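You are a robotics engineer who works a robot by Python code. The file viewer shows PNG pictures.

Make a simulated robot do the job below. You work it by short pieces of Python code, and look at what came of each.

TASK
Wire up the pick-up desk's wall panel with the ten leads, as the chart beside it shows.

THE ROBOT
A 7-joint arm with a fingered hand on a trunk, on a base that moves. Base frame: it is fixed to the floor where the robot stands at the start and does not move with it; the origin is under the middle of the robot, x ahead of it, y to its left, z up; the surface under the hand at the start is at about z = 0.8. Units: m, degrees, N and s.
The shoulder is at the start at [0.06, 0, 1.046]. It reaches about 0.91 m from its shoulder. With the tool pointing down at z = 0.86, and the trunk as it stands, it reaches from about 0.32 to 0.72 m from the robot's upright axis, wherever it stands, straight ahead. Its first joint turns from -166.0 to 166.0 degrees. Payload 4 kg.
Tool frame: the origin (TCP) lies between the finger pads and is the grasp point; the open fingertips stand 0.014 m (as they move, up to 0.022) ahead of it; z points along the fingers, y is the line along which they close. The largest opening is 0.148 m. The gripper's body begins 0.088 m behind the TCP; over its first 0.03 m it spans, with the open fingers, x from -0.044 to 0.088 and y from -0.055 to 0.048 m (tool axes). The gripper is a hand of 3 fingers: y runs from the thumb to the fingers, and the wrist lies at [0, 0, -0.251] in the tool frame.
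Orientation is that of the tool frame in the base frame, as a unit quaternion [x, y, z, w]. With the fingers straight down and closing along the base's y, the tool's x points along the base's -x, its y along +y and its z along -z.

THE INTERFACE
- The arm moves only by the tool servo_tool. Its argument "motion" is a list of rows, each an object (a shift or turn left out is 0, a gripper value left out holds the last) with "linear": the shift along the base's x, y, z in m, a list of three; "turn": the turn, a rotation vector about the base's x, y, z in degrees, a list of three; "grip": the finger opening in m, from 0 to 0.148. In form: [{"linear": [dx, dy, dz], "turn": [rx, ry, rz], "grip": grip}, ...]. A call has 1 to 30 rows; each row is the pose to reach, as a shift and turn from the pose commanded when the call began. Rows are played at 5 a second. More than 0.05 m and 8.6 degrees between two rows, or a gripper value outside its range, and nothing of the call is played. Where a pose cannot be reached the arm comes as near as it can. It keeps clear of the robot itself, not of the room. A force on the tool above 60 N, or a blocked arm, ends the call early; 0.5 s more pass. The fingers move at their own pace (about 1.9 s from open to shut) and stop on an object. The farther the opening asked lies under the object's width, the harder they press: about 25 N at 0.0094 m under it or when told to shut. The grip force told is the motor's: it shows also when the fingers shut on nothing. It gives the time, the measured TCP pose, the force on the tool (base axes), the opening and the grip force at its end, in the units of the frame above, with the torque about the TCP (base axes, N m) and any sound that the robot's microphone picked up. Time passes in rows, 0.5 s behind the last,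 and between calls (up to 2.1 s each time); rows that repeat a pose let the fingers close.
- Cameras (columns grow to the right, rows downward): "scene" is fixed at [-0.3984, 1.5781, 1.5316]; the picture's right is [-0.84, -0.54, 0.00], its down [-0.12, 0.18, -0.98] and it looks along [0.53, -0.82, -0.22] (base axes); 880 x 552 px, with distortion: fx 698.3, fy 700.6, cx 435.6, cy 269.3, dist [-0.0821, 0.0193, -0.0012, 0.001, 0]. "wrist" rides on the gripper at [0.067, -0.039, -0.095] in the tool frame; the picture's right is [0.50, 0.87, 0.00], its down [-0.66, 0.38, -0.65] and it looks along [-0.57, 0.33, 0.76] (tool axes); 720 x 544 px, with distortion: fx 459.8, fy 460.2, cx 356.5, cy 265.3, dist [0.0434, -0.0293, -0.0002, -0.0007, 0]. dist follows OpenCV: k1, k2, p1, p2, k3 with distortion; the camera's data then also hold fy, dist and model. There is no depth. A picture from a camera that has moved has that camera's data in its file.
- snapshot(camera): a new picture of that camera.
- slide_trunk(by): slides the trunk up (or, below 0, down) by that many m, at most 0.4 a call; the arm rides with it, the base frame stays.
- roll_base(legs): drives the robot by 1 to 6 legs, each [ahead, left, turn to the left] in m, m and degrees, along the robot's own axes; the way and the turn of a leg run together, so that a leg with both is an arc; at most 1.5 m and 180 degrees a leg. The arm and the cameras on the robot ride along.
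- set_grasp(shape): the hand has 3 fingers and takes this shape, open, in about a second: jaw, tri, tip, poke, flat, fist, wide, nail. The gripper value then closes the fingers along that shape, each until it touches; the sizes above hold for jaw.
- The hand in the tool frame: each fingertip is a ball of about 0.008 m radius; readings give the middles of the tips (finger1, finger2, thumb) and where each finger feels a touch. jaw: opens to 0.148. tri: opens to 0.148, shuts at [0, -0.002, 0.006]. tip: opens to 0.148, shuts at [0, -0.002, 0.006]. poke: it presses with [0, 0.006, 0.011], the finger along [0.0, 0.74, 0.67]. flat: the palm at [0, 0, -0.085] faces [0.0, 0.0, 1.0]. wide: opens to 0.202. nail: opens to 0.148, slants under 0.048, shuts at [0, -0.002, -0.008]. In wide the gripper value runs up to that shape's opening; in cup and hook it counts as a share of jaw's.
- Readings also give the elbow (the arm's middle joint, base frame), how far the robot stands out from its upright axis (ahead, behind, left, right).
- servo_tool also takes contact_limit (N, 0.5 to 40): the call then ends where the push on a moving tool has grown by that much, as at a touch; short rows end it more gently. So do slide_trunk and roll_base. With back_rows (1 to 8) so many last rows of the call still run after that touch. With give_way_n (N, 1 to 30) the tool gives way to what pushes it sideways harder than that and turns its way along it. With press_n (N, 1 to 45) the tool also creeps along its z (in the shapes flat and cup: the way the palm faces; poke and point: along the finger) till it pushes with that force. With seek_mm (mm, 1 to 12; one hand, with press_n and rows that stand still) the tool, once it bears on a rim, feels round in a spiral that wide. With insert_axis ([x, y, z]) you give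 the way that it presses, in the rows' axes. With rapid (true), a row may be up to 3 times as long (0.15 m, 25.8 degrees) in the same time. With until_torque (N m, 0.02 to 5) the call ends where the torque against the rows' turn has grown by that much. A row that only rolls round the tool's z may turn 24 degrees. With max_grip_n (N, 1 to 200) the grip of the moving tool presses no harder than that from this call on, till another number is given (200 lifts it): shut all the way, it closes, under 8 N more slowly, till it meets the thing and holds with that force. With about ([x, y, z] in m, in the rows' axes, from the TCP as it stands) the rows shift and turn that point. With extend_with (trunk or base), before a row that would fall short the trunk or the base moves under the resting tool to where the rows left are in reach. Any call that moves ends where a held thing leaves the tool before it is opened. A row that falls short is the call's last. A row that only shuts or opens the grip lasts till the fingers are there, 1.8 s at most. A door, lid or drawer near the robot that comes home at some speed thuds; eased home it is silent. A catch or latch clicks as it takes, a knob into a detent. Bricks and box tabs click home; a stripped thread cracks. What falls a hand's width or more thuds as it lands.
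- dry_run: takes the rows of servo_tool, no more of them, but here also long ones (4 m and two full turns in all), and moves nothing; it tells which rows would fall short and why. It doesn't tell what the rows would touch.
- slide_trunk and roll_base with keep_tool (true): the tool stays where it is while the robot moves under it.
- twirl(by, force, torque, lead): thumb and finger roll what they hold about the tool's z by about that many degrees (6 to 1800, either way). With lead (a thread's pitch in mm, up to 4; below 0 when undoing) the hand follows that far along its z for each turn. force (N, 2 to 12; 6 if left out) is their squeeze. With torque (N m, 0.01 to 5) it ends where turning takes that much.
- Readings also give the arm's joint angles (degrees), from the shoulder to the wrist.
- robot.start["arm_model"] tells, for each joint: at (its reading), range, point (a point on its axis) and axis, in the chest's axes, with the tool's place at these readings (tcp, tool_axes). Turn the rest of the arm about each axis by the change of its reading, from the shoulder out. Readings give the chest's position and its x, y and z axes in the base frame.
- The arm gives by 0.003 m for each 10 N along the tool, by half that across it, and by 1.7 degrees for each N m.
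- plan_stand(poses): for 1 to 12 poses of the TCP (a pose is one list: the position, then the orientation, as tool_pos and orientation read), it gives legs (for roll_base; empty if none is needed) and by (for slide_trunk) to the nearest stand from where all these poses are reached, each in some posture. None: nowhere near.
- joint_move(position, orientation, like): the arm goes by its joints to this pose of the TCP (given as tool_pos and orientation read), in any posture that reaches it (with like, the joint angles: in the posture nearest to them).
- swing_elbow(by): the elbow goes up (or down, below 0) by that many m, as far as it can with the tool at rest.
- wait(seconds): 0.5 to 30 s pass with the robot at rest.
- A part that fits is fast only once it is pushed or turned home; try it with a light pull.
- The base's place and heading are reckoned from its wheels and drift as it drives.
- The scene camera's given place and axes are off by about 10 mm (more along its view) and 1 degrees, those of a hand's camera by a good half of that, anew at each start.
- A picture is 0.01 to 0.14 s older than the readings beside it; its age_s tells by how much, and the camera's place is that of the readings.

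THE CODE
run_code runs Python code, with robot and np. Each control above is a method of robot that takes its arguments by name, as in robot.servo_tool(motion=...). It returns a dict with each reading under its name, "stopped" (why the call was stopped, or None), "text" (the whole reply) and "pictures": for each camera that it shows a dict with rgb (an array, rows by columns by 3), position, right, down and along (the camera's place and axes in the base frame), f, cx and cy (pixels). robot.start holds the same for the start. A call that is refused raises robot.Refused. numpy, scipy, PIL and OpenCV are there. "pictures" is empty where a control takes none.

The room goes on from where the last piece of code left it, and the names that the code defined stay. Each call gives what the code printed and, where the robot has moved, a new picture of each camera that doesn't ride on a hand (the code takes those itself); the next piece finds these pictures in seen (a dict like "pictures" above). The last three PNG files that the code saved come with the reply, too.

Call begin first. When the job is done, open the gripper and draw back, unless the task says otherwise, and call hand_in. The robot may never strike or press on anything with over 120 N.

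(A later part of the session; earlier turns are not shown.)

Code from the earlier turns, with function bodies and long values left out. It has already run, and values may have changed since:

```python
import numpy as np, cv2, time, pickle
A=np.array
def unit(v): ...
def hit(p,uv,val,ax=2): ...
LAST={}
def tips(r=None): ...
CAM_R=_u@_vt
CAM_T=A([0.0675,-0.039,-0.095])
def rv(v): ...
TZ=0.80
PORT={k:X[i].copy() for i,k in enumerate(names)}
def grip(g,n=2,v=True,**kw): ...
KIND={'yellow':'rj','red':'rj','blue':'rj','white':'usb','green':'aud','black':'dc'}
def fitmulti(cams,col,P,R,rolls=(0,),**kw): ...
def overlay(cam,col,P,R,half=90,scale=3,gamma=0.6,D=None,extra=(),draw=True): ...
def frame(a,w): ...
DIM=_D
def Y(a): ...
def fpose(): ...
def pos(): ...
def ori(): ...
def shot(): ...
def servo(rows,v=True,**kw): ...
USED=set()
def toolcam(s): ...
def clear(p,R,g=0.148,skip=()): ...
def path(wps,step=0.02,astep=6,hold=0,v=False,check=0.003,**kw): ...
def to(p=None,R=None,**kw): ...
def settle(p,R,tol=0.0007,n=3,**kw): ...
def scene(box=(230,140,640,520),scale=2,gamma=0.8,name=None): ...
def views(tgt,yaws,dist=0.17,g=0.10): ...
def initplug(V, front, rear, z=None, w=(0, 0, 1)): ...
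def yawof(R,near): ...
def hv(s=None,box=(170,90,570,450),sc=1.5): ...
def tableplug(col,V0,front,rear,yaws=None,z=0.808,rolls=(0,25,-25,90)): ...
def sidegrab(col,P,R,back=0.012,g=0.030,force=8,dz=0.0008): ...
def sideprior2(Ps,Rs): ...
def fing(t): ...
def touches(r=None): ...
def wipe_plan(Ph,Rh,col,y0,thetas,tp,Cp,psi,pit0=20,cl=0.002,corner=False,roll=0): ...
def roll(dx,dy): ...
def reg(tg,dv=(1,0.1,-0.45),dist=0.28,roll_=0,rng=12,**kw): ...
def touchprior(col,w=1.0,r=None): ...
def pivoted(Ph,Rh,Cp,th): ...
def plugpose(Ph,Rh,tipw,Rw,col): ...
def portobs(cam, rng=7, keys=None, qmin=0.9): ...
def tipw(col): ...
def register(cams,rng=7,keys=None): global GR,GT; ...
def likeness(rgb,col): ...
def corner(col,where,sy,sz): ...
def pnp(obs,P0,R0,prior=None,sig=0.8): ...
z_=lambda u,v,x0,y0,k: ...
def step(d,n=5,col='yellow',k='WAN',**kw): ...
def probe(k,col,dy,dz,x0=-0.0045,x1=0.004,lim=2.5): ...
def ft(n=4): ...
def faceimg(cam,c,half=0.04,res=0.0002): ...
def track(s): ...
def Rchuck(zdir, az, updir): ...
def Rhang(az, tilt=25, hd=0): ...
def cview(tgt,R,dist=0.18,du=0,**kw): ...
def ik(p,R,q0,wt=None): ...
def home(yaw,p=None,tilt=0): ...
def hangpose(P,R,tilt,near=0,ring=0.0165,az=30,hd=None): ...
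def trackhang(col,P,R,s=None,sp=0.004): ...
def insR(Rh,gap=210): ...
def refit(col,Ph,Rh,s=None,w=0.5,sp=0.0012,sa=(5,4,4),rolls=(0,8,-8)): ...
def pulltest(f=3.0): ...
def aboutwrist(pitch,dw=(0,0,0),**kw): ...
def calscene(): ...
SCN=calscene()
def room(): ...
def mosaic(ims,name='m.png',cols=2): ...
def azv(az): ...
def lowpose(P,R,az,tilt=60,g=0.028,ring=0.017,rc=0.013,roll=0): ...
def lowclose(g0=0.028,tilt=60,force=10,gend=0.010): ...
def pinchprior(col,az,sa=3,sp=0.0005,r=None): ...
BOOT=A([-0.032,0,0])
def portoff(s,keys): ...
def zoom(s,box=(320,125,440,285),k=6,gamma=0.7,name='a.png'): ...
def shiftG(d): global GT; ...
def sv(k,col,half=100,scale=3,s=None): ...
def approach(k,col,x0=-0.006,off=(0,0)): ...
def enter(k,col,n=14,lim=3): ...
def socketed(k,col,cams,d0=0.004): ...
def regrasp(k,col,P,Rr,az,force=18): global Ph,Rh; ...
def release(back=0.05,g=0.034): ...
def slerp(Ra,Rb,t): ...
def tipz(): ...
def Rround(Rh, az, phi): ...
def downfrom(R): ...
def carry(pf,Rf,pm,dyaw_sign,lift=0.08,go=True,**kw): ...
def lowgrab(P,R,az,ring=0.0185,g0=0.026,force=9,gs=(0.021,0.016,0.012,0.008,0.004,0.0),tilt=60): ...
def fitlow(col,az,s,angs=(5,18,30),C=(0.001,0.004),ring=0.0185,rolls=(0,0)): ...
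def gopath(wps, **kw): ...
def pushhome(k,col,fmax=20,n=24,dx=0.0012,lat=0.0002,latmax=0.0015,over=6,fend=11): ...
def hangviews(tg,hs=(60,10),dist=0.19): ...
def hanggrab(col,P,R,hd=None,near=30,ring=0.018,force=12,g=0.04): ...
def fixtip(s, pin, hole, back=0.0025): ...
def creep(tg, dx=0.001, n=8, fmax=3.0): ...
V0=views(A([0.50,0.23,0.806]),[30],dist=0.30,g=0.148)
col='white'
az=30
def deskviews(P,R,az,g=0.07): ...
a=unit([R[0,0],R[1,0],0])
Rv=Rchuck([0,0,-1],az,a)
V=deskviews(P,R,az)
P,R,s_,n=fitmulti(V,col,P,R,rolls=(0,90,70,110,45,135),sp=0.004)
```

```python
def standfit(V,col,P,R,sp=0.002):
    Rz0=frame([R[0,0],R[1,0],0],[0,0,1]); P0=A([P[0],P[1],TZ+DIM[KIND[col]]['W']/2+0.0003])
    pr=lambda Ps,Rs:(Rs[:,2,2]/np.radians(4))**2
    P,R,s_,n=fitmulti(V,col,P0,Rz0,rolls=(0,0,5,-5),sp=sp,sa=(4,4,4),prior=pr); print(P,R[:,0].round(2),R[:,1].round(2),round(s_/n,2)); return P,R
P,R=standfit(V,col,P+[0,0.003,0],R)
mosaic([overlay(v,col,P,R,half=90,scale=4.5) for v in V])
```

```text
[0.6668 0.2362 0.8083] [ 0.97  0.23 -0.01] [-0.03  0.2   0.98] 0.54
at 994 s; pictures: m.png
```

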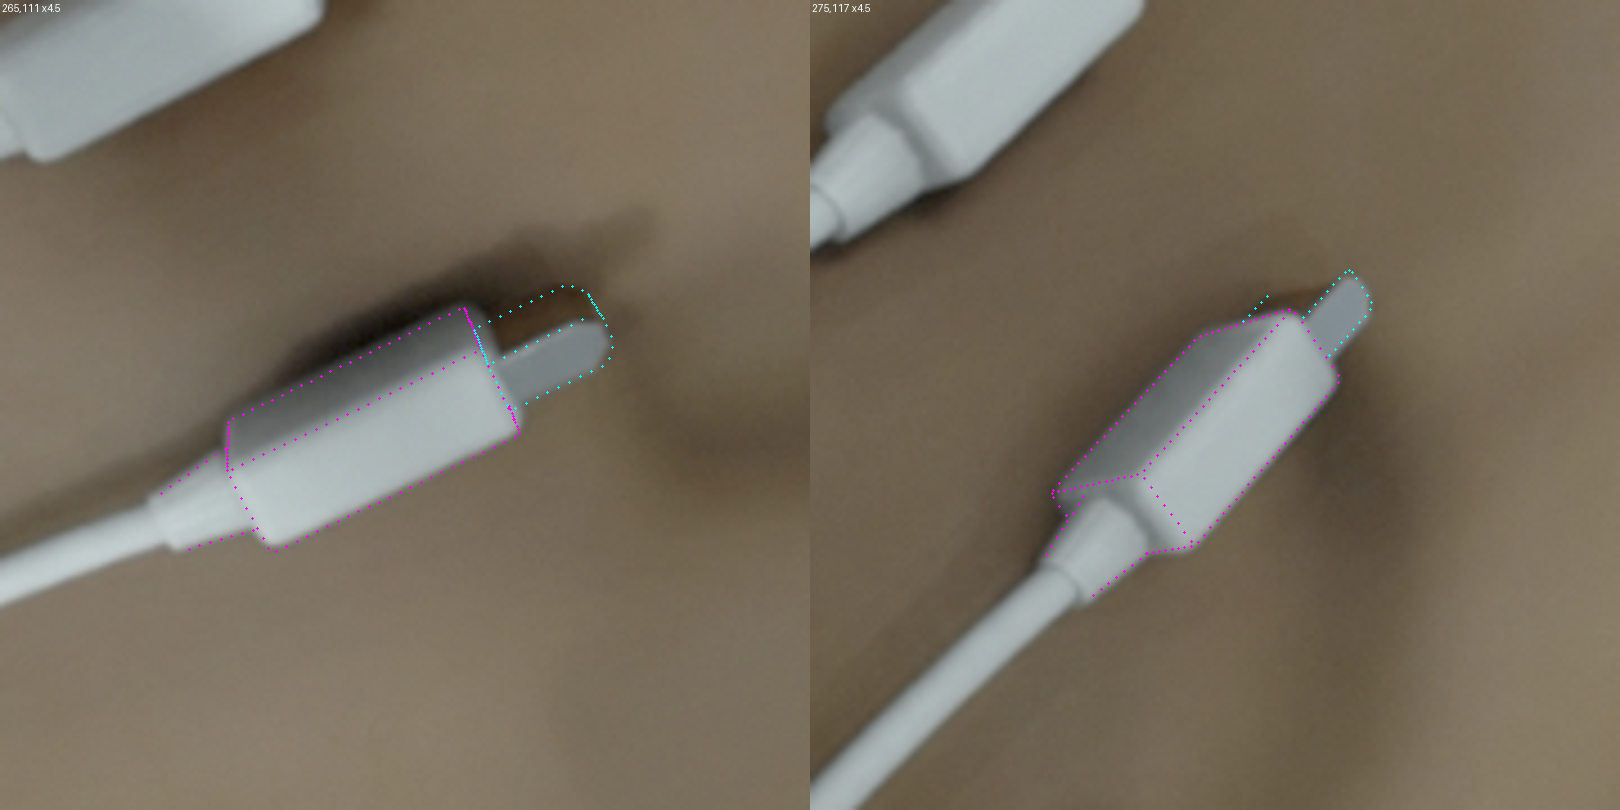

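```python
def lowgrab(P,R,az,ring=0.0175,g0=0.026,force=9,gs=(0.021,0.016,0.012,0.008),tilt=60):
    po,pc,Rg=lowpose(P,R,az,g=g0,ring=ring,tilt=tilt); low=[i for i in range(3) if i!={30:0,150:1,270:2}[az]]
    to(po+[0,0,0.007],Rg,step=0.01,hold=1,check=None,grip=g0); settle(po+[0,0,0.005],Rg)
    servo([{'linear':[0,0,-0.001*j]} for j in range(1,9)],contact_limit=1.8); z0=tipz()[low].mean(); print('tips',tipz(),'off',((pos()-po)*1000).round(1))
    for g in gs:
        r=servo([{'linear':[0,0,-0.0013],'grip':g}]*3,max_grip_n=force,v=False); print(g,tipz(),'gf %.1f'%r['gripper_force'],[t is not None for t in touches()],r['stopped'])
        if r['gripper_force']>0.8*force: break
    grip(0,n=2,max_grip_n=force); print(tips().round(4).tolist())
az=270
po,pc,Rg=lowpose(P,R,az,g=0.026,ring=0.0175)
p0,R0=fpose()
path([(p0+[-0.01,0,0.05],R0),(po+[0,0,0.075],rv(R0[:,2]*60)@R0),(po+[0,0,0.06],Rg)],grip=0.026,astep=8,v=True); print(LAST['joint angles'])
to(po+[0,0,0.014],Rg,step=0.015,hold=2,check=None)
s=shot(); P,R=standfit(V+[s],col,P,R,sp=0.001); im0=overlay(s,col,P,R,half=110,scale=3)
lowgrab(P,R,az)
pg,Qg=fpose()
to(pos()+[0,0,0.025],step=0.006,hold=2,check=None,v=True)
s=shot()
mosaic([im0,zoom(s,(300,110,460,300),4,name=None)])
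```

```text
t=998 pos=[0.6481 0.2307 0.8804] F=[-0.2, -0.4, 0.3] gap=0.0265 gf=0.1
[43.5, 81.3, 58.0, 118.2, 6.6, -51.3, 108.9]
[0.6671 0.2358 0.8073] [ 0.97  0.24 -0.  ] [-0.04  0.18  0.98] 0.53
t=1004 pos=[0.6491 0.2313 0.8207] F=[0.0, -0.8, 2.0] gap=0.0266 gf=0.0 STOPPED: stopped in row 7: the force on the tool changed by as much as was asked touch:[-,[-.0327,.0265,-.0037],-]
tips [0.8089 0.8095 0.8357] off [ 0.5  0.  -0.2]
0.021 [0.8089 0.809  0.8331] gf 0.0 [True, True, False] None
0.016 [0.8089 0.8097 0.8279] gf 0.0 [True, True, False] None
0.012 [0.8106 0.8101 0.8238] gf 3.6 [True, True, True] None
0.008 [0.8107 0.8109 0.8223] gf 9.1 [True, True, True] None
t=1009 pos=[0.6486 0.2311 0.8158] F=[-0.35, -0.16, 2.86] gap=0.0125 gf=9.3 touch:[[.0039,.004,.0046],[-.0056,.003,.0036],[.0003,-.0045,.0064]]
[[0.0095, 0.004, 0.0037], [-0.0091, 0.0039, 0.0033], [-0.0003, -0.009, 0.0043]]
t=1011 pos=[0.6473 0.2311 0.8404] F=[0.5, 0.01, 0.31] gap=0.0118 gf=9.5 touch:[[.0041,.0049,.0041],[-.0053,.0041,.0044],[-.0006,-.0027,.0061]]
at 1011 s; pictures: scene, m.png
```

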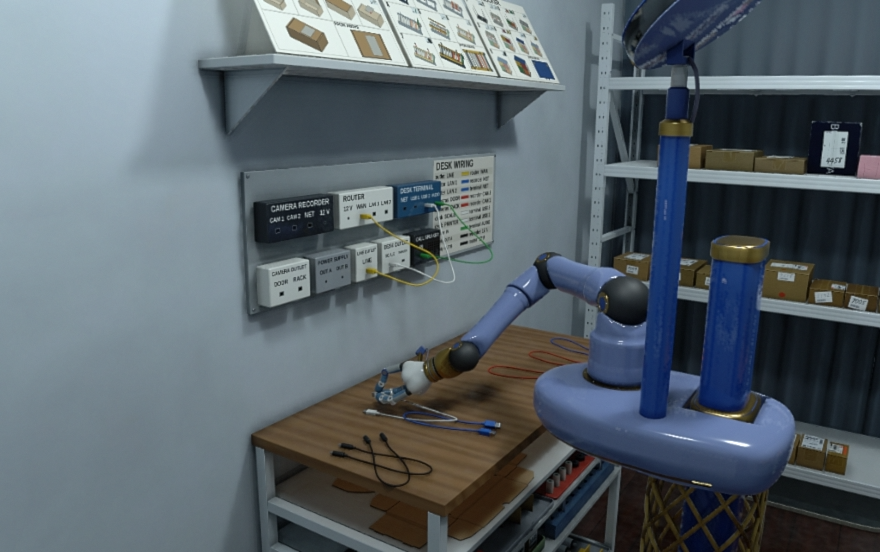

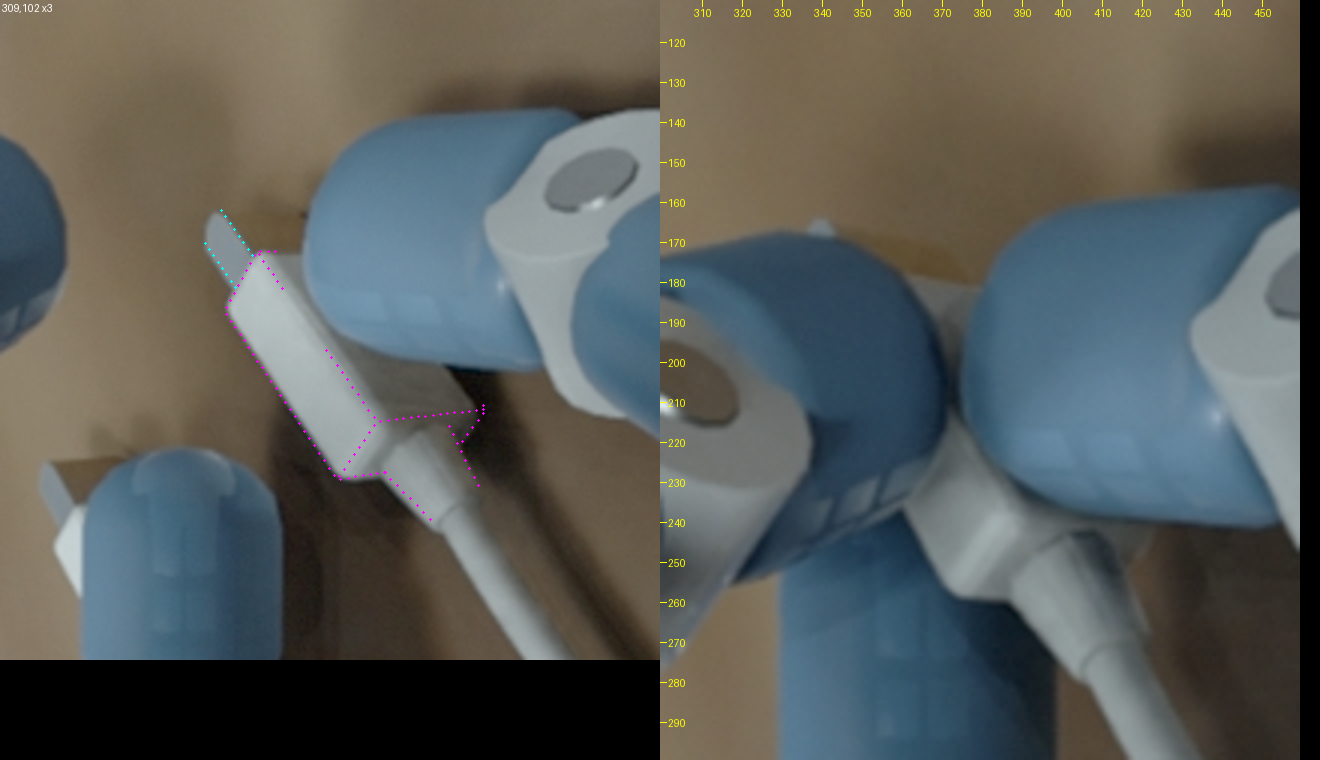

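```python
Ph0=Qg.T@(P-pg); Rh0=Qg.T@frame([R[0,0],R[1,0],0],[0,0,1]); print(Ph0,Rh0[:,0])
p0,R0=fpose(); D0=downfrom(R0); Rm=slerp(R0,D0,0.5)
gopath([(A([0.60,0.25,0.93]),R0),(A([0.52,0.26,1.08]),Rm),(A([0.50,0.24,1.30]),Rm)],step=0.022,hold=2,v=True); print(LAST['joint angles'])
s=shot()
mosaic([zoom(s,(300,110,460,300),4,name=None),scene((230,150,660,500),2.4)])
```

```text
[-0.0002 -0.0022  0.0208] [ 0.0006 -0.4982  0.8671]
t=1016 pos=[0.5004 0.2383 1.3008] F=[-0.3, 0.18, 0.58] gap=0.0125 gf=8.4 touch:[[.0047,.0048,.0031],[-.0042,.0034,.0037],[.0,-.0032,.0069]]
[67.3, 36.1, 118.1, 97.3, 130.9, -75.8, 36.4]
at 1016 s; pictures: scene, m.png
```

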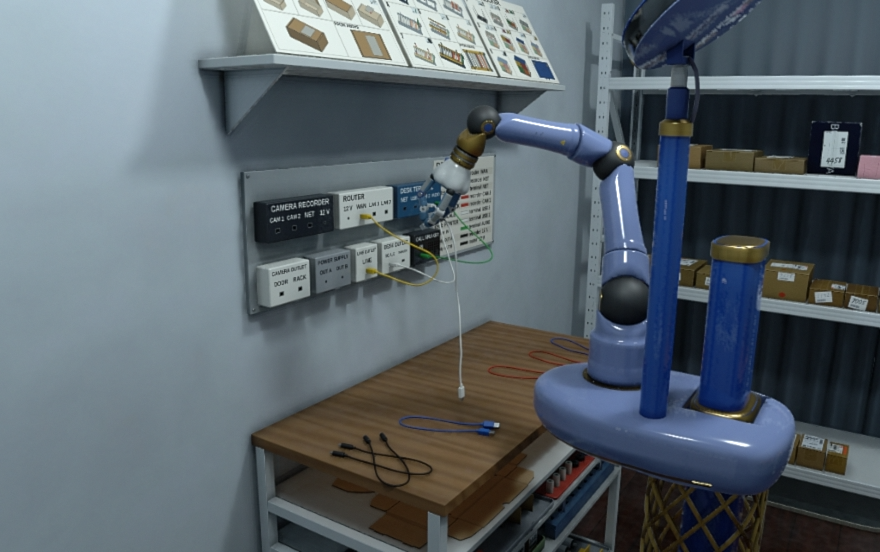

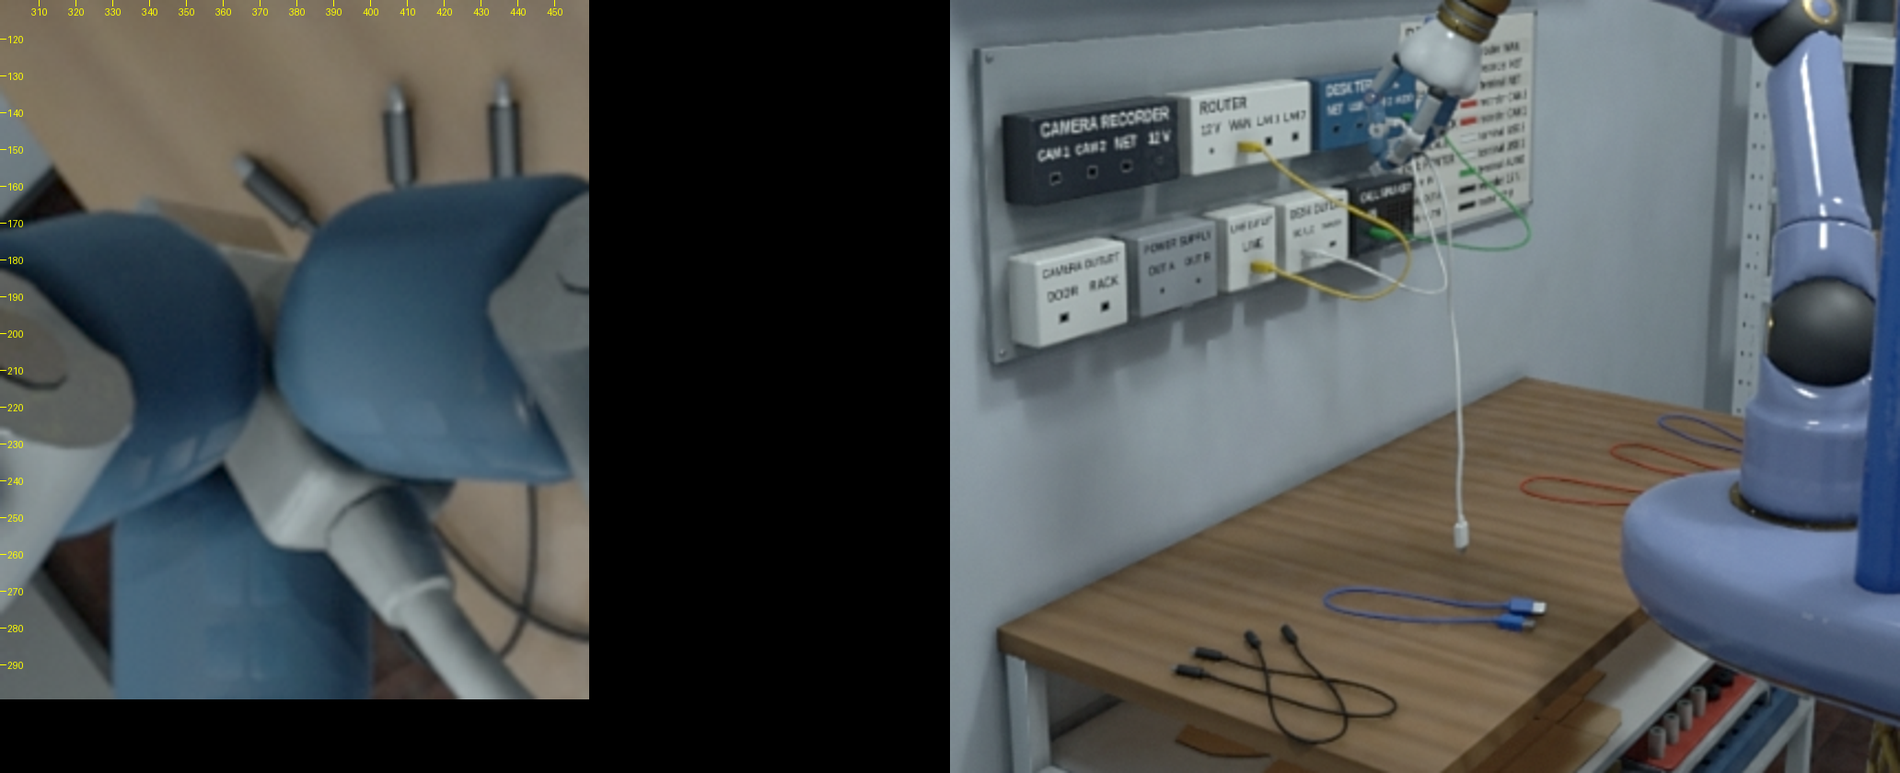

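```python
K='USB1'
Ph,Rh,c=fitlow(col,az,s,angs=(22,28),C=(0.006,0.004),ring=0.017,rolls=(90,90))
im0=overlay(c,col,Ph,Rh,half=80,scale=4.5)
if abs(Rh[0,1])>0.3: Ph,Rh=Ph0+[0,0.001,0],Rh0
def Rflat(Rh,az,side):
    # plug along +x, wide side level, finger az toward side (world vector)
    return max((frame([1,0,0],[0,sg,0]) for sg in(1,-1)),key=lambda Rw:(Rw@Rh.T@azv(az))@A(side,float))
Rw=Rflat(Rh,az,[0,1,0])
pf,Rf=plugpose(Ph,Rh,PORT[K]+[-0.025,0,0],Rw,col); p0,R0=fpose(); print(pf)
gopath([(A([0.51,0.10,1.31]),slerp(R0,Rf,0.3)),(A([0.55,0.0,1.31]),slerp(R0,Rf,0.6)),(A([0.64,-0.02,1.30]),Rf),(pf,Rf)],step=0.02,hold=3,v=True); print(LAST['joint angles'])
s=shot(); d=portoff(s,[K,'TNET'])
mosaic([im0,zoom(s,(300,110,460,300),4,name=None),scene((330,150,560,420),3),hv(s,(0,0,720,544),1.2)])
```

```text
in hand [ 0.0003 -0.0018  0.0205] [ 0.    -0.447  0.895] [ 0.01  -0.895 -0.447] [0.32, 0.32]
[ 0.6933 -0.0509  1.2792]
t=1023 pos=[ 0.6937 -0.0497  1.2777] F=[0.17, -0.04, -0.6] gap=0.0115 gf=9.3 touch:[[.0036,.0043,.0038],[-.0052,.0027,.0034],[-.0002,-.0027,.0055]]
[67.3, 46.9, 79.6, 111.4, 25.9, -60.5, 24.6]
port offsets {'TNET': array([-1. , -0.1]), 'USB1': array([-1.5, -0. ])}
at 1024 s; pictures: scene, m.png
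```

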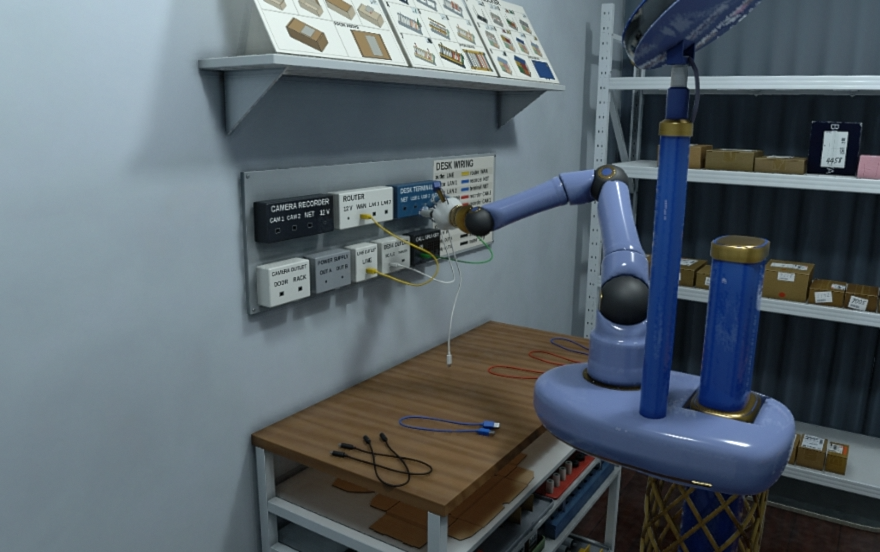

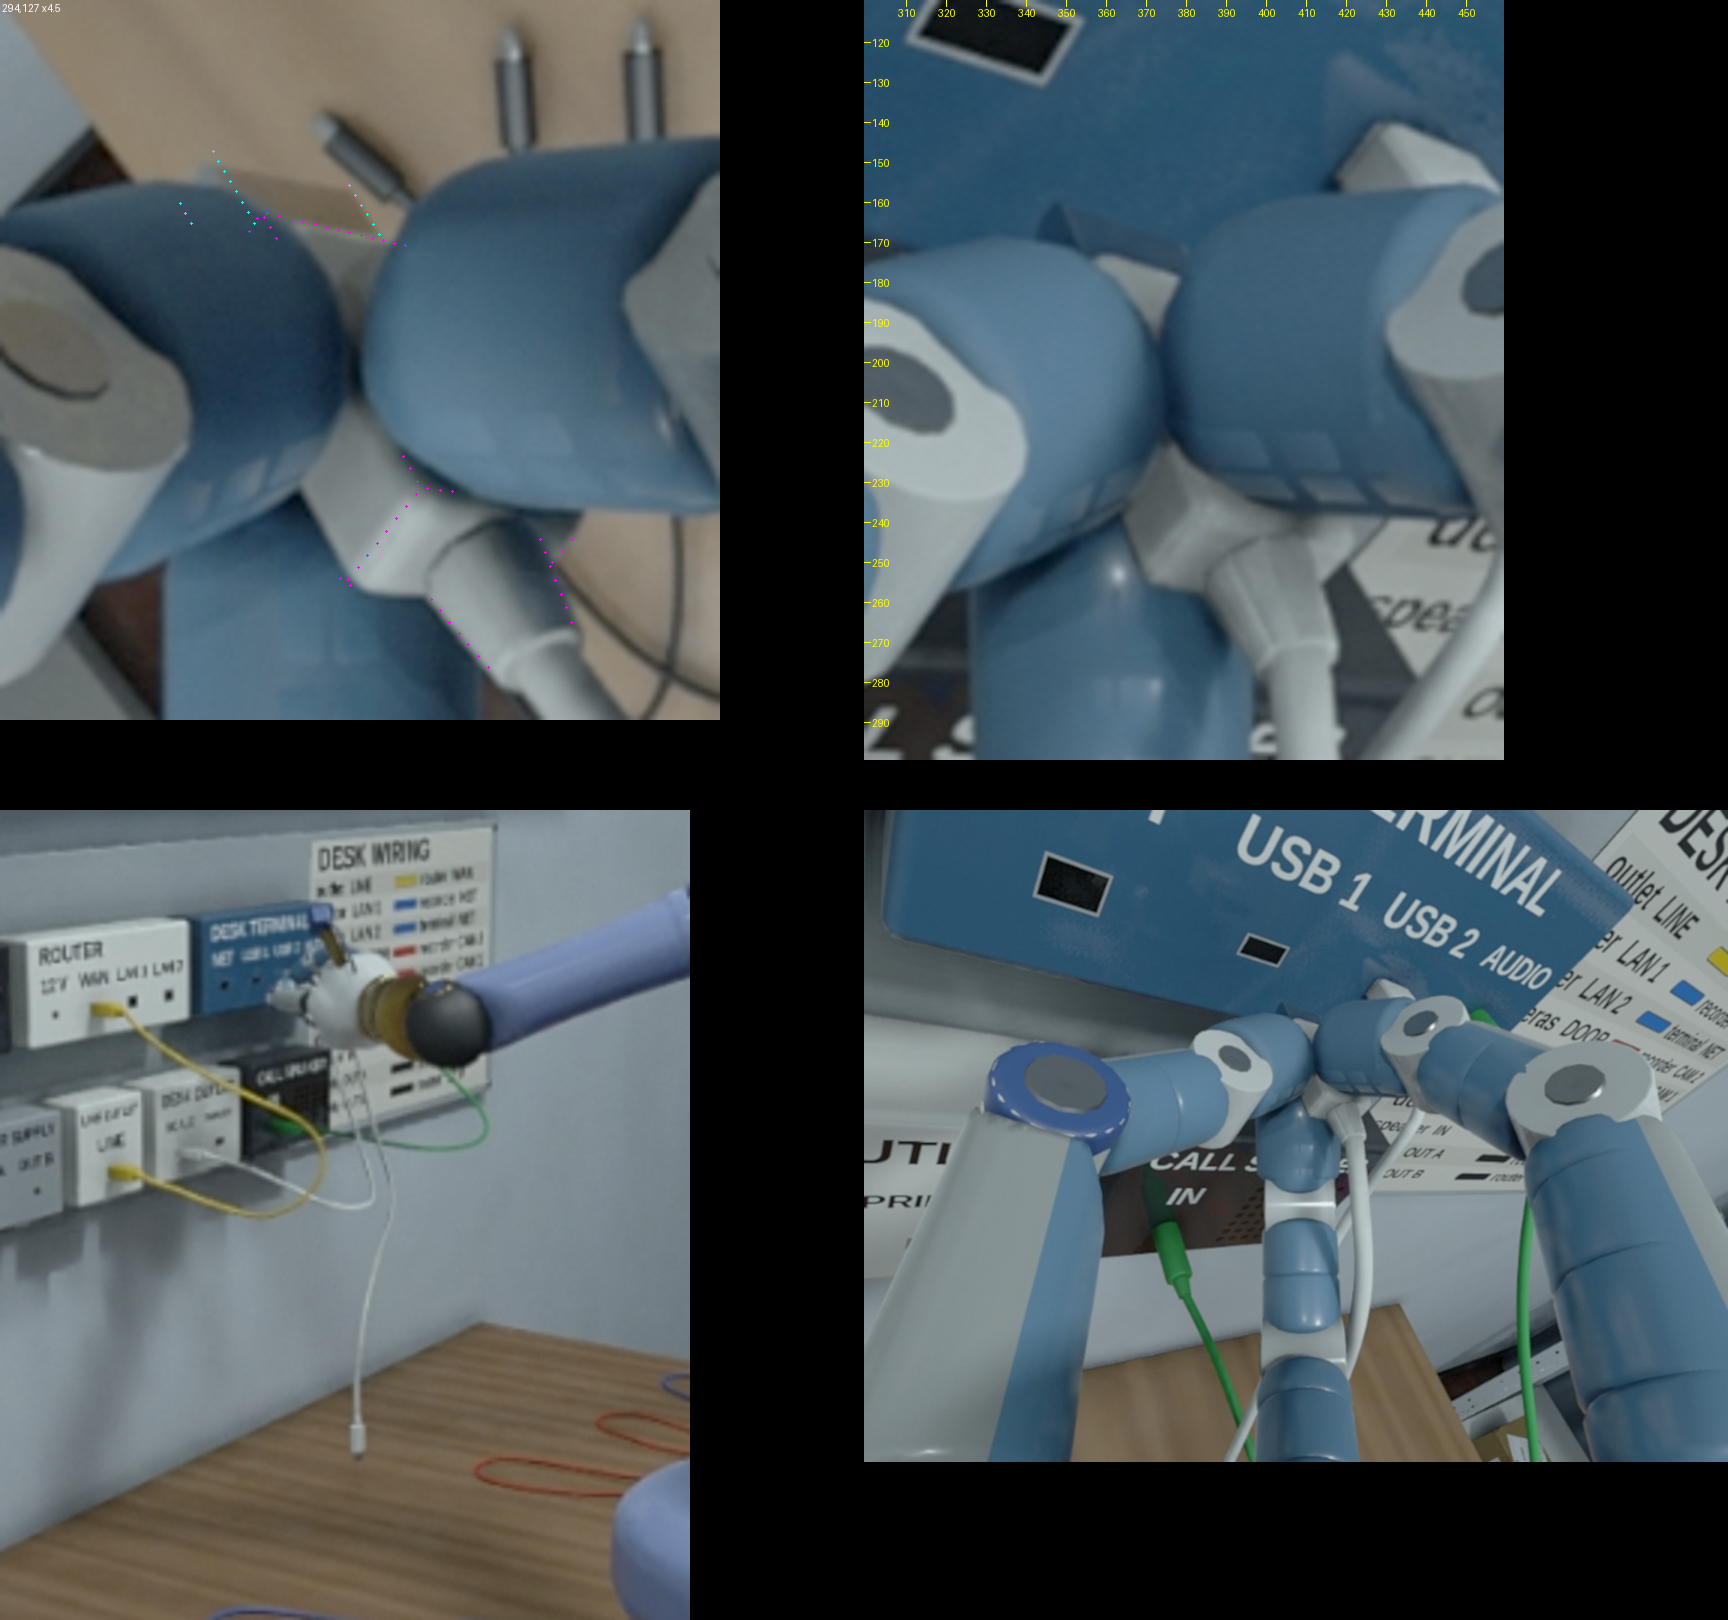

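```python
c=toolcam(s)
obs=[(c,corner(col,'tip',1,1),(348,160.3)),(c,corner(col,'rear',1,-1),(370.3,255)),(c,corner(col,'rear',1,1),(382,233)),(c,corner(col,'rear',-1,1),(423,242)),(c,BOOT,(407.5,273))]
P1,R1=pnp(obs,Ph,Rh,pinchprior(col,az)); print(P1,R1[:,0],R1[:,1])
P2,R2,s_,n=fitmulti([c],col,P1,R1,rolls=(0,0),prior=pinchprior(col,az),sp=0.0007,sa=(2,2,2)); print(P2,R2[:,0],R2[:,1],s_/n)
mosaic([overlay(c,col,P1,R1,half=70,scale=6,gamma=0.8),overlay(c,col,P2,R2,half=70,scale=6,gamma=0.8)])
```

```text
pnp res [-0.3  0.2 -2.8 -0.3  1.3  1.3  1.7  0.1 -0.1 -1.3]
[-0.0001  0.0004  0.0221] [ 0.0209 -0.3592  0.933 ] [-0.0169 -0.9332 -0.3589]
[0.0003 0.0002 0.022 ] [ 0.0322 -0.3663  0.93  ] [ 0.0192 -0.93   -0.367 ] 0.357163391801209
at 1024 s; pictures: m.png
```

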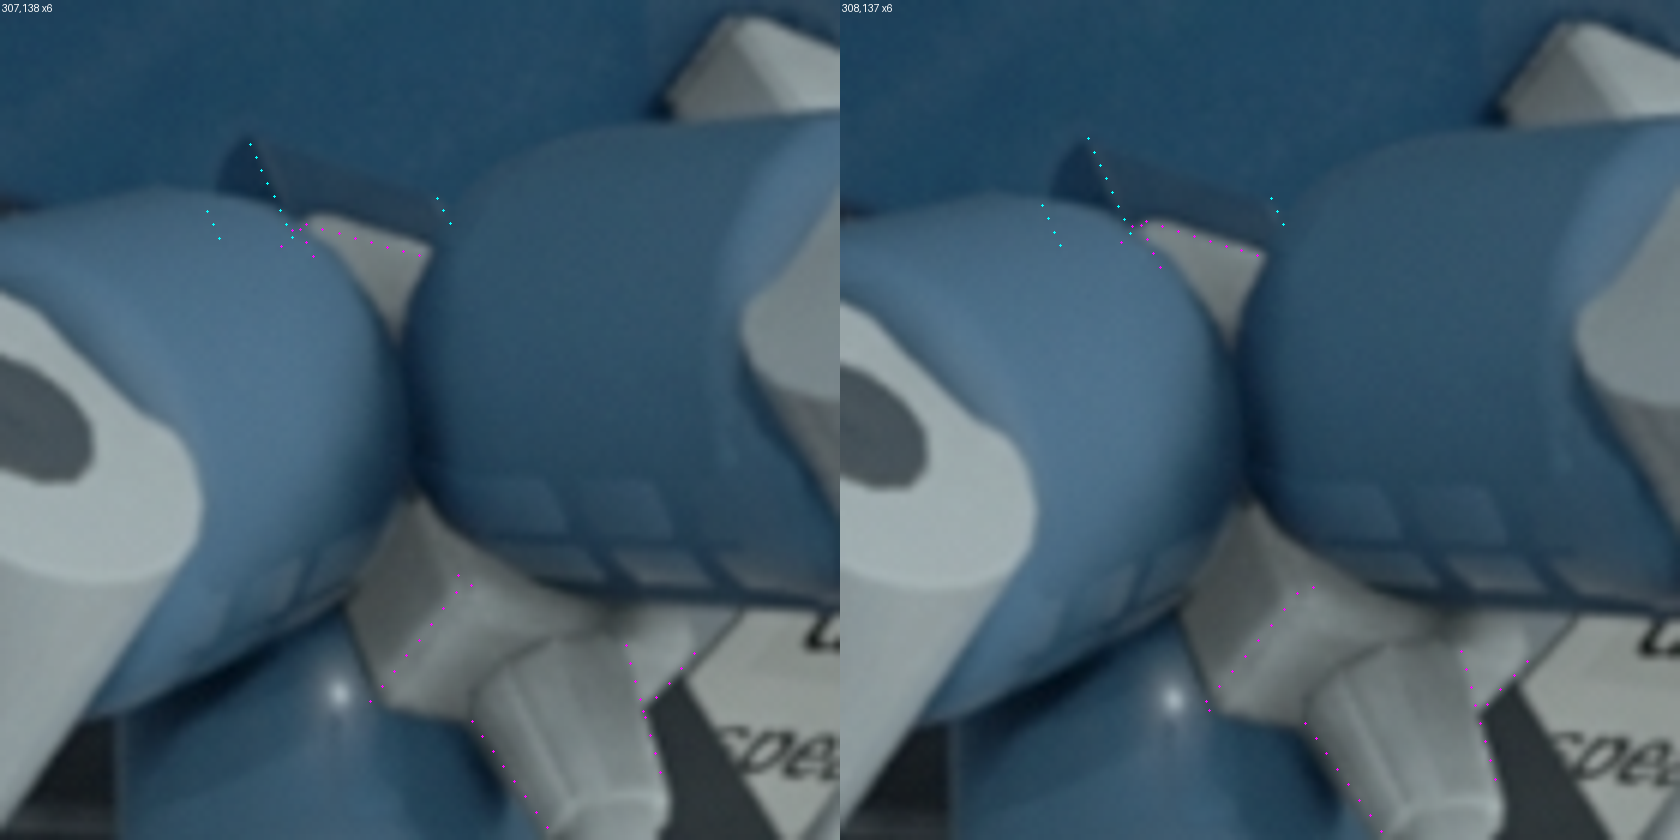

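```python
Ph,Rh=(P1+P2)/2,slerp(R1,R2,0.5)
shiftG(d[K]); Rw=Rflat(Rh,az,[0,1,0])
def lineup(x0=-0.010):
    approach(K,col,x0=x0); s=shot(); d=portoff(s,[K]); im=sv(K,col,s=s,half=75,scale=5)
    if K in d and np.linalg.norm(d[K])<0.003: shiftG(d[K])
    tg=plugpose(Ph,Rh,PORT[K],Rw,col)[0]; p,Q=fpose(); tg=pos()+(PORT[K]-tipw(col))
    e=tg-pos(); servo([{'linear':[e[0]-0.004,e[1],e[2]]}]*2,v=False); return tg,im
tg,im1=lineup()
creep(tg,n=12,fmax=4)
s=shot(); mosaic([im1,sv(K,col,s=s,half=75,scale=5)])
```

```text
tip-port [-10.    0.1   0.3]
port offsets {'USB1': array([1.1, 0.2])}
-3.1,2.3,-0.0:-0.1 | -1.3,0.7,0.8:0.0 | -0.7,-0.7,-0.3:0.1 | 0.1,-0.1,0.2:-0.0 | 1.5,-0.7,0.0:1.8 | 1.3,-0.5,0.4:2.2 | 2.4,-0.1,0.4:3.2 | 2.5,-0.3,-0.2:4.6
at 1034 s; pictures: scene, m.png
```

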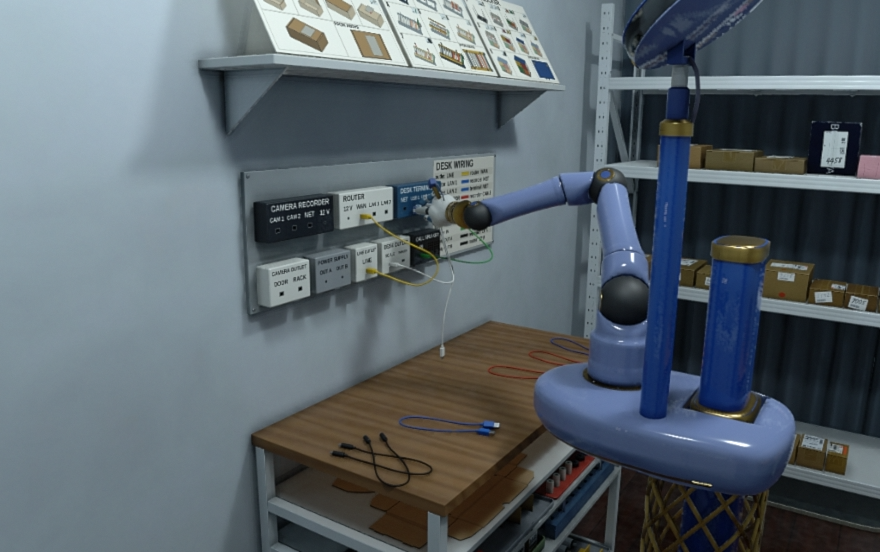

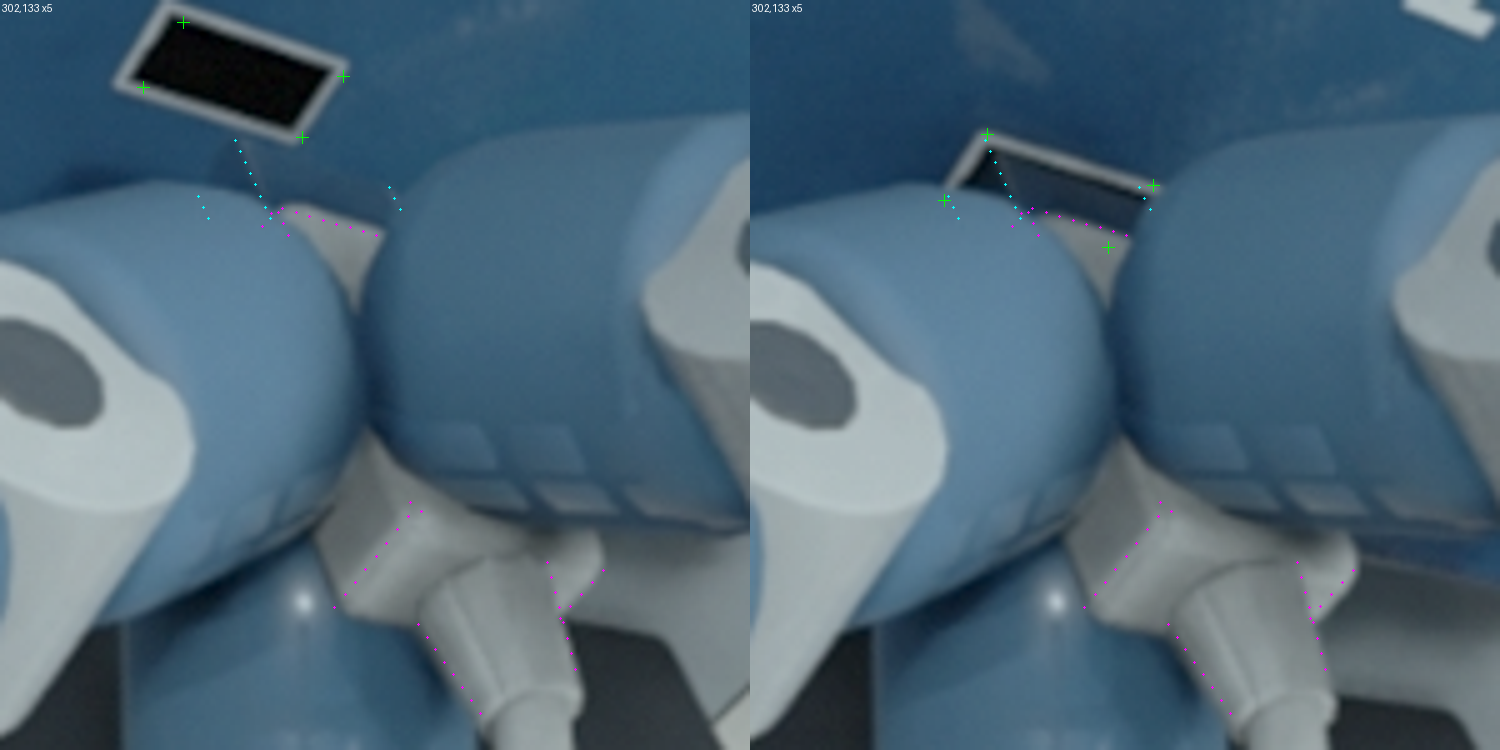

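```python
grip(0,n=1,max_grip_n=15)
ok=pushhome(K,col,fmax=11.5,n=12,over=2)
s=shot(); sv(K,col,s=s,half=75,scale=5).save('a.png')
```

```text
t=1034 pos=[ 0.7198 -0.0509  1.2801] F=[-4.23, 1.4, -0.27] gap=0.0114 gf=14.4 touch:[[.0042,.0024,.0046],[-.0053,.0028,.0036],[.0,-.0019,.0051]]
3.7:5(1.2,0.1) | 3.9:6(0.8,-0.0) | 4.2:7(1.6,-0.4) | 4.7:8(1.2,-0.6) | 4.8:9(1.1,-0.9) | 6.4:11(1.8,-0.5) | 8.6:11(2.6,-0.5) | 10.4:10(2.2,-0.4) heard: snap | 10.4:10(2.4,-0.2) | 11.3:12(1.6,-0.9)
t=1042 pos=[ 0.7283 -0.047   1.2804] F=[-11.78, 1.61, -0.87] gap=0.0110 gf=14.7 touch:[[.0043,.0041,.0045],[-.0048,.0025,.0038],[-.0002,.0001,.004]]
at 1042 s; pictures: scene, a.png
```

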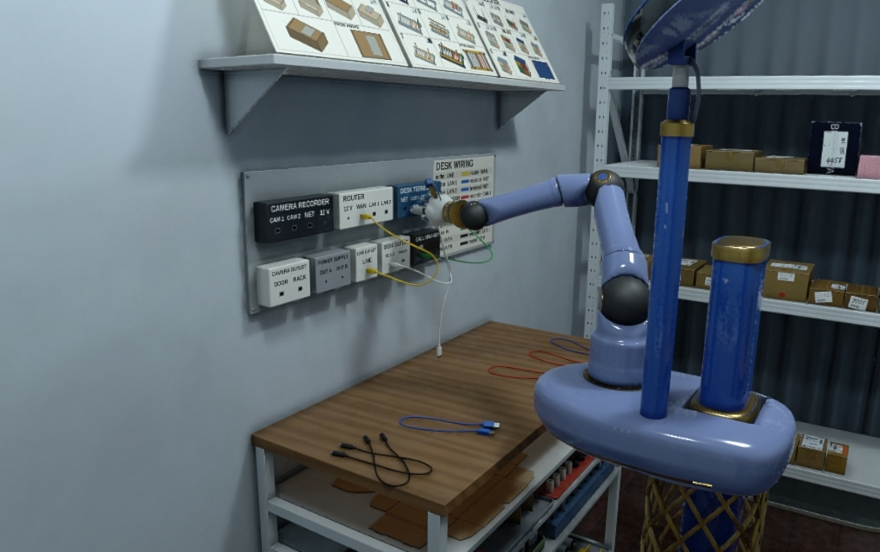

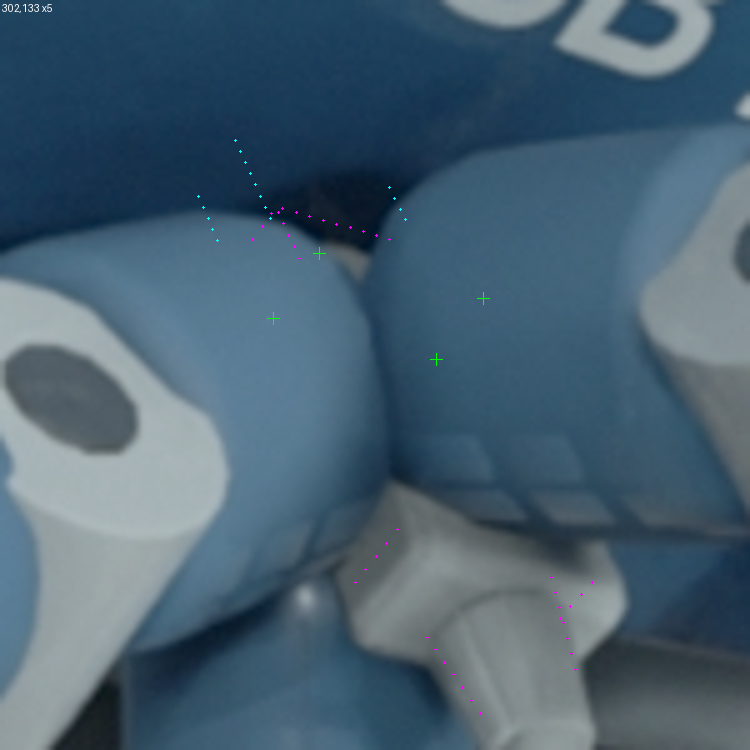

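```python
pulltest(2.0); r=release(back=0.05,g=0.036); USED.add(K)
s=shot(); Ps,Rs=socketed(K,col,[s]); im1=overlay(s,col,Ps,Rs,half=90,scale=4)
r=to(pos()+[-0.07,0.02,0.02],step=0.01,contact_limit=2.5,v=True)
mosaic([im1,scene((330,150,560,420),3)])
```

```text
pull -0.3:-7.5 | -1.0:-2.6 | -1.1:-1.2 | -1.9:0.8 | -2.3:3.4
t=1050 pos=[ 0.6767 -0.0488  1.2785] F=[0.6, 0.6, -0.6] gap=0.0355 gf=0.0
USB1 shoulder-port [-2.   0.2 -0.5] [ 1.   -0.02  0.05]
t=1054 pos=[ 0.6039 -0.0292  1.2993] F=[0.3, 0.0, 0.6] gap=0.0355 gf=0.2
at 1054 s; pictures: scene, m.png
```

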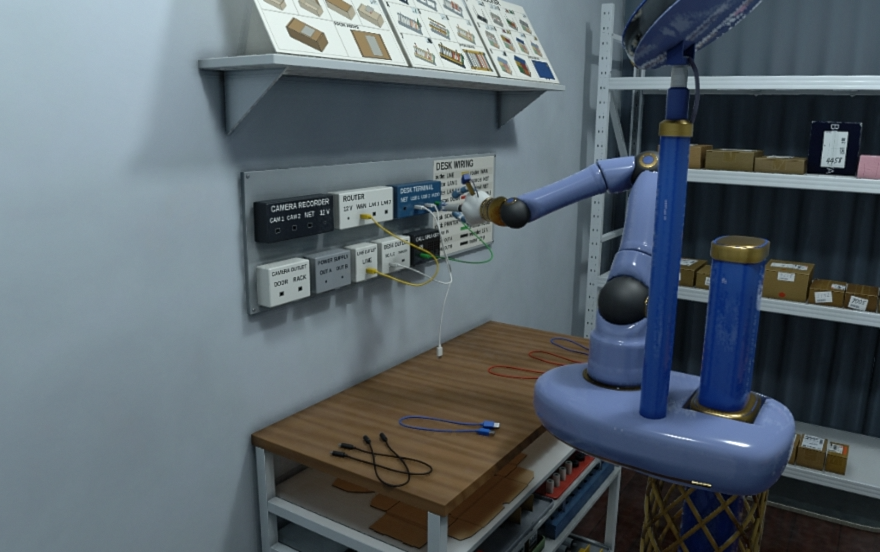

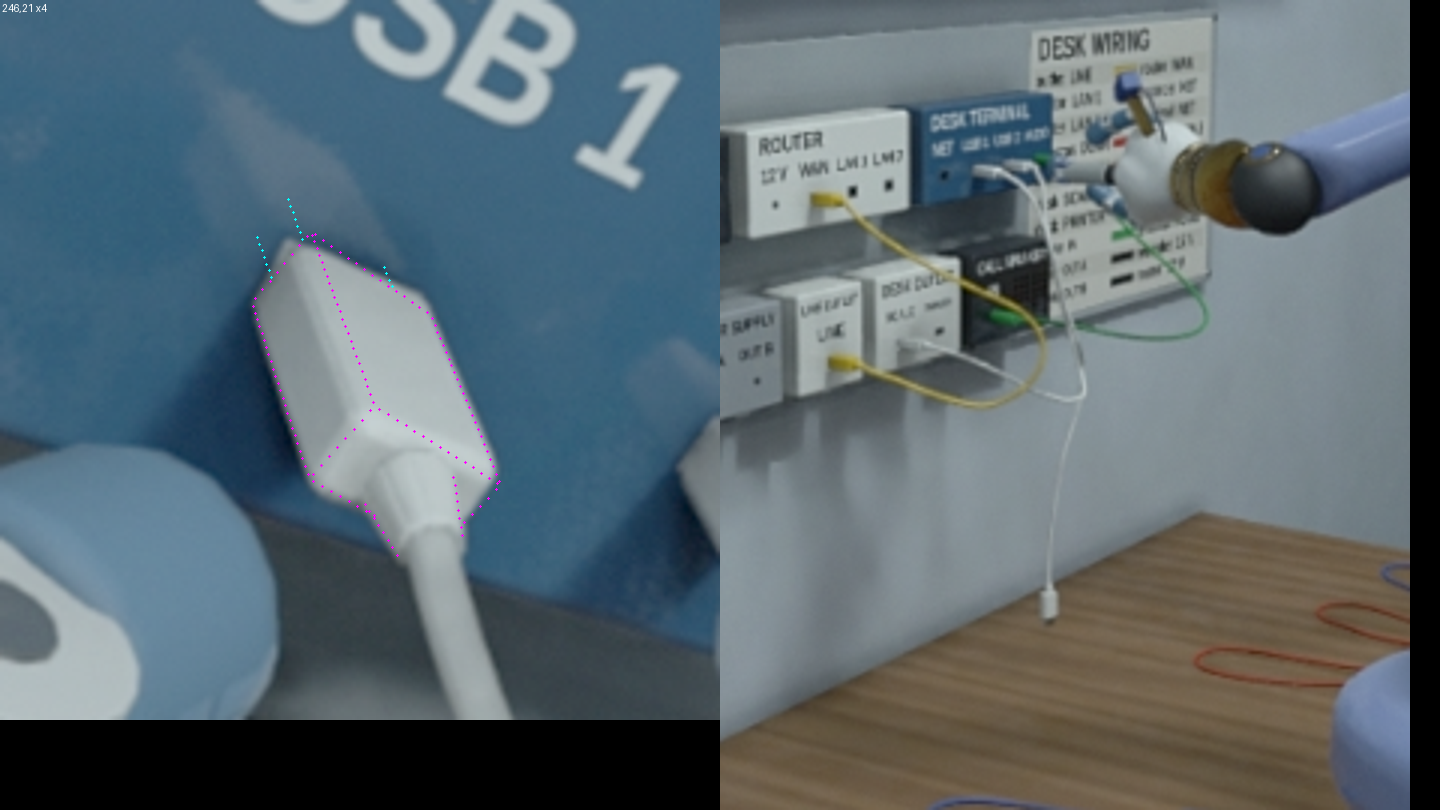

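```python
aboutwrist(50,dw=(-0.02,0.03,0.02),v=True)
home(30,p=[0.42,0.14,1.08])
roll(0,-0.15)
for z in (0.85,0.87,0.89): print(hit(SCN,(439.3,352),z))
c=reg([0.748,0.05,1.21],dv=(1,0.1,-0.35),dist=0.40,grip=0.12)
home(30,p=[0.42,-0.01,1.0])
tg=hit(SCN,(439.3,352),0.865)
V=[cview(tg+[0,0,-0.008],Rhang(30,42,h),0.21,grip=0.09) for h in (-35,20)]
mosaic([zoom(v,(260,150,500,400),3.5,name=None) for v in V])
```

```text
t=1057 pos=[0.4969 0.0003 1.1437] F=[0.1, -0.9, 0.0] gap=0.0355 gf=0.2
t=1060 pos=[0.4189 0.1397 1.0807] F=[-0.4, -0.3, 0.6] gap=0.0355 gf=0.0 [2.7, 5.2, 3.0, 118.8, -0.2, 55.9, -120.2]
t=1062 pos=[ 0.4184 -0.0065  1.079 ] F=[-0.6, -1.2, 0.2] gap=0.0355 gf=0.1 base [ 0.002 -0.004  1.148]
[ 0.6808 -0.0908  0.85  ]
[ 0.6495 -0.0423  0.87  ]
[0.6182 0.0061 0.89  ]
register ['LAN2', 'TNET', 'PRINTER', 'R12', 'LAN1', 'OUTB'] [0.15 0.41 1.4  0.09] max res 0.2
t=1066 pos=[ 0.42   -0.0091  0.9991] F=[0.2, -0.2, -0.2] gap=0.1189 gf=0.0 [1.3, 14.1, 1.3, 124.5, -0.4, 41.7, -120.3]
at 1070 s; pictures: scene, m.png
```

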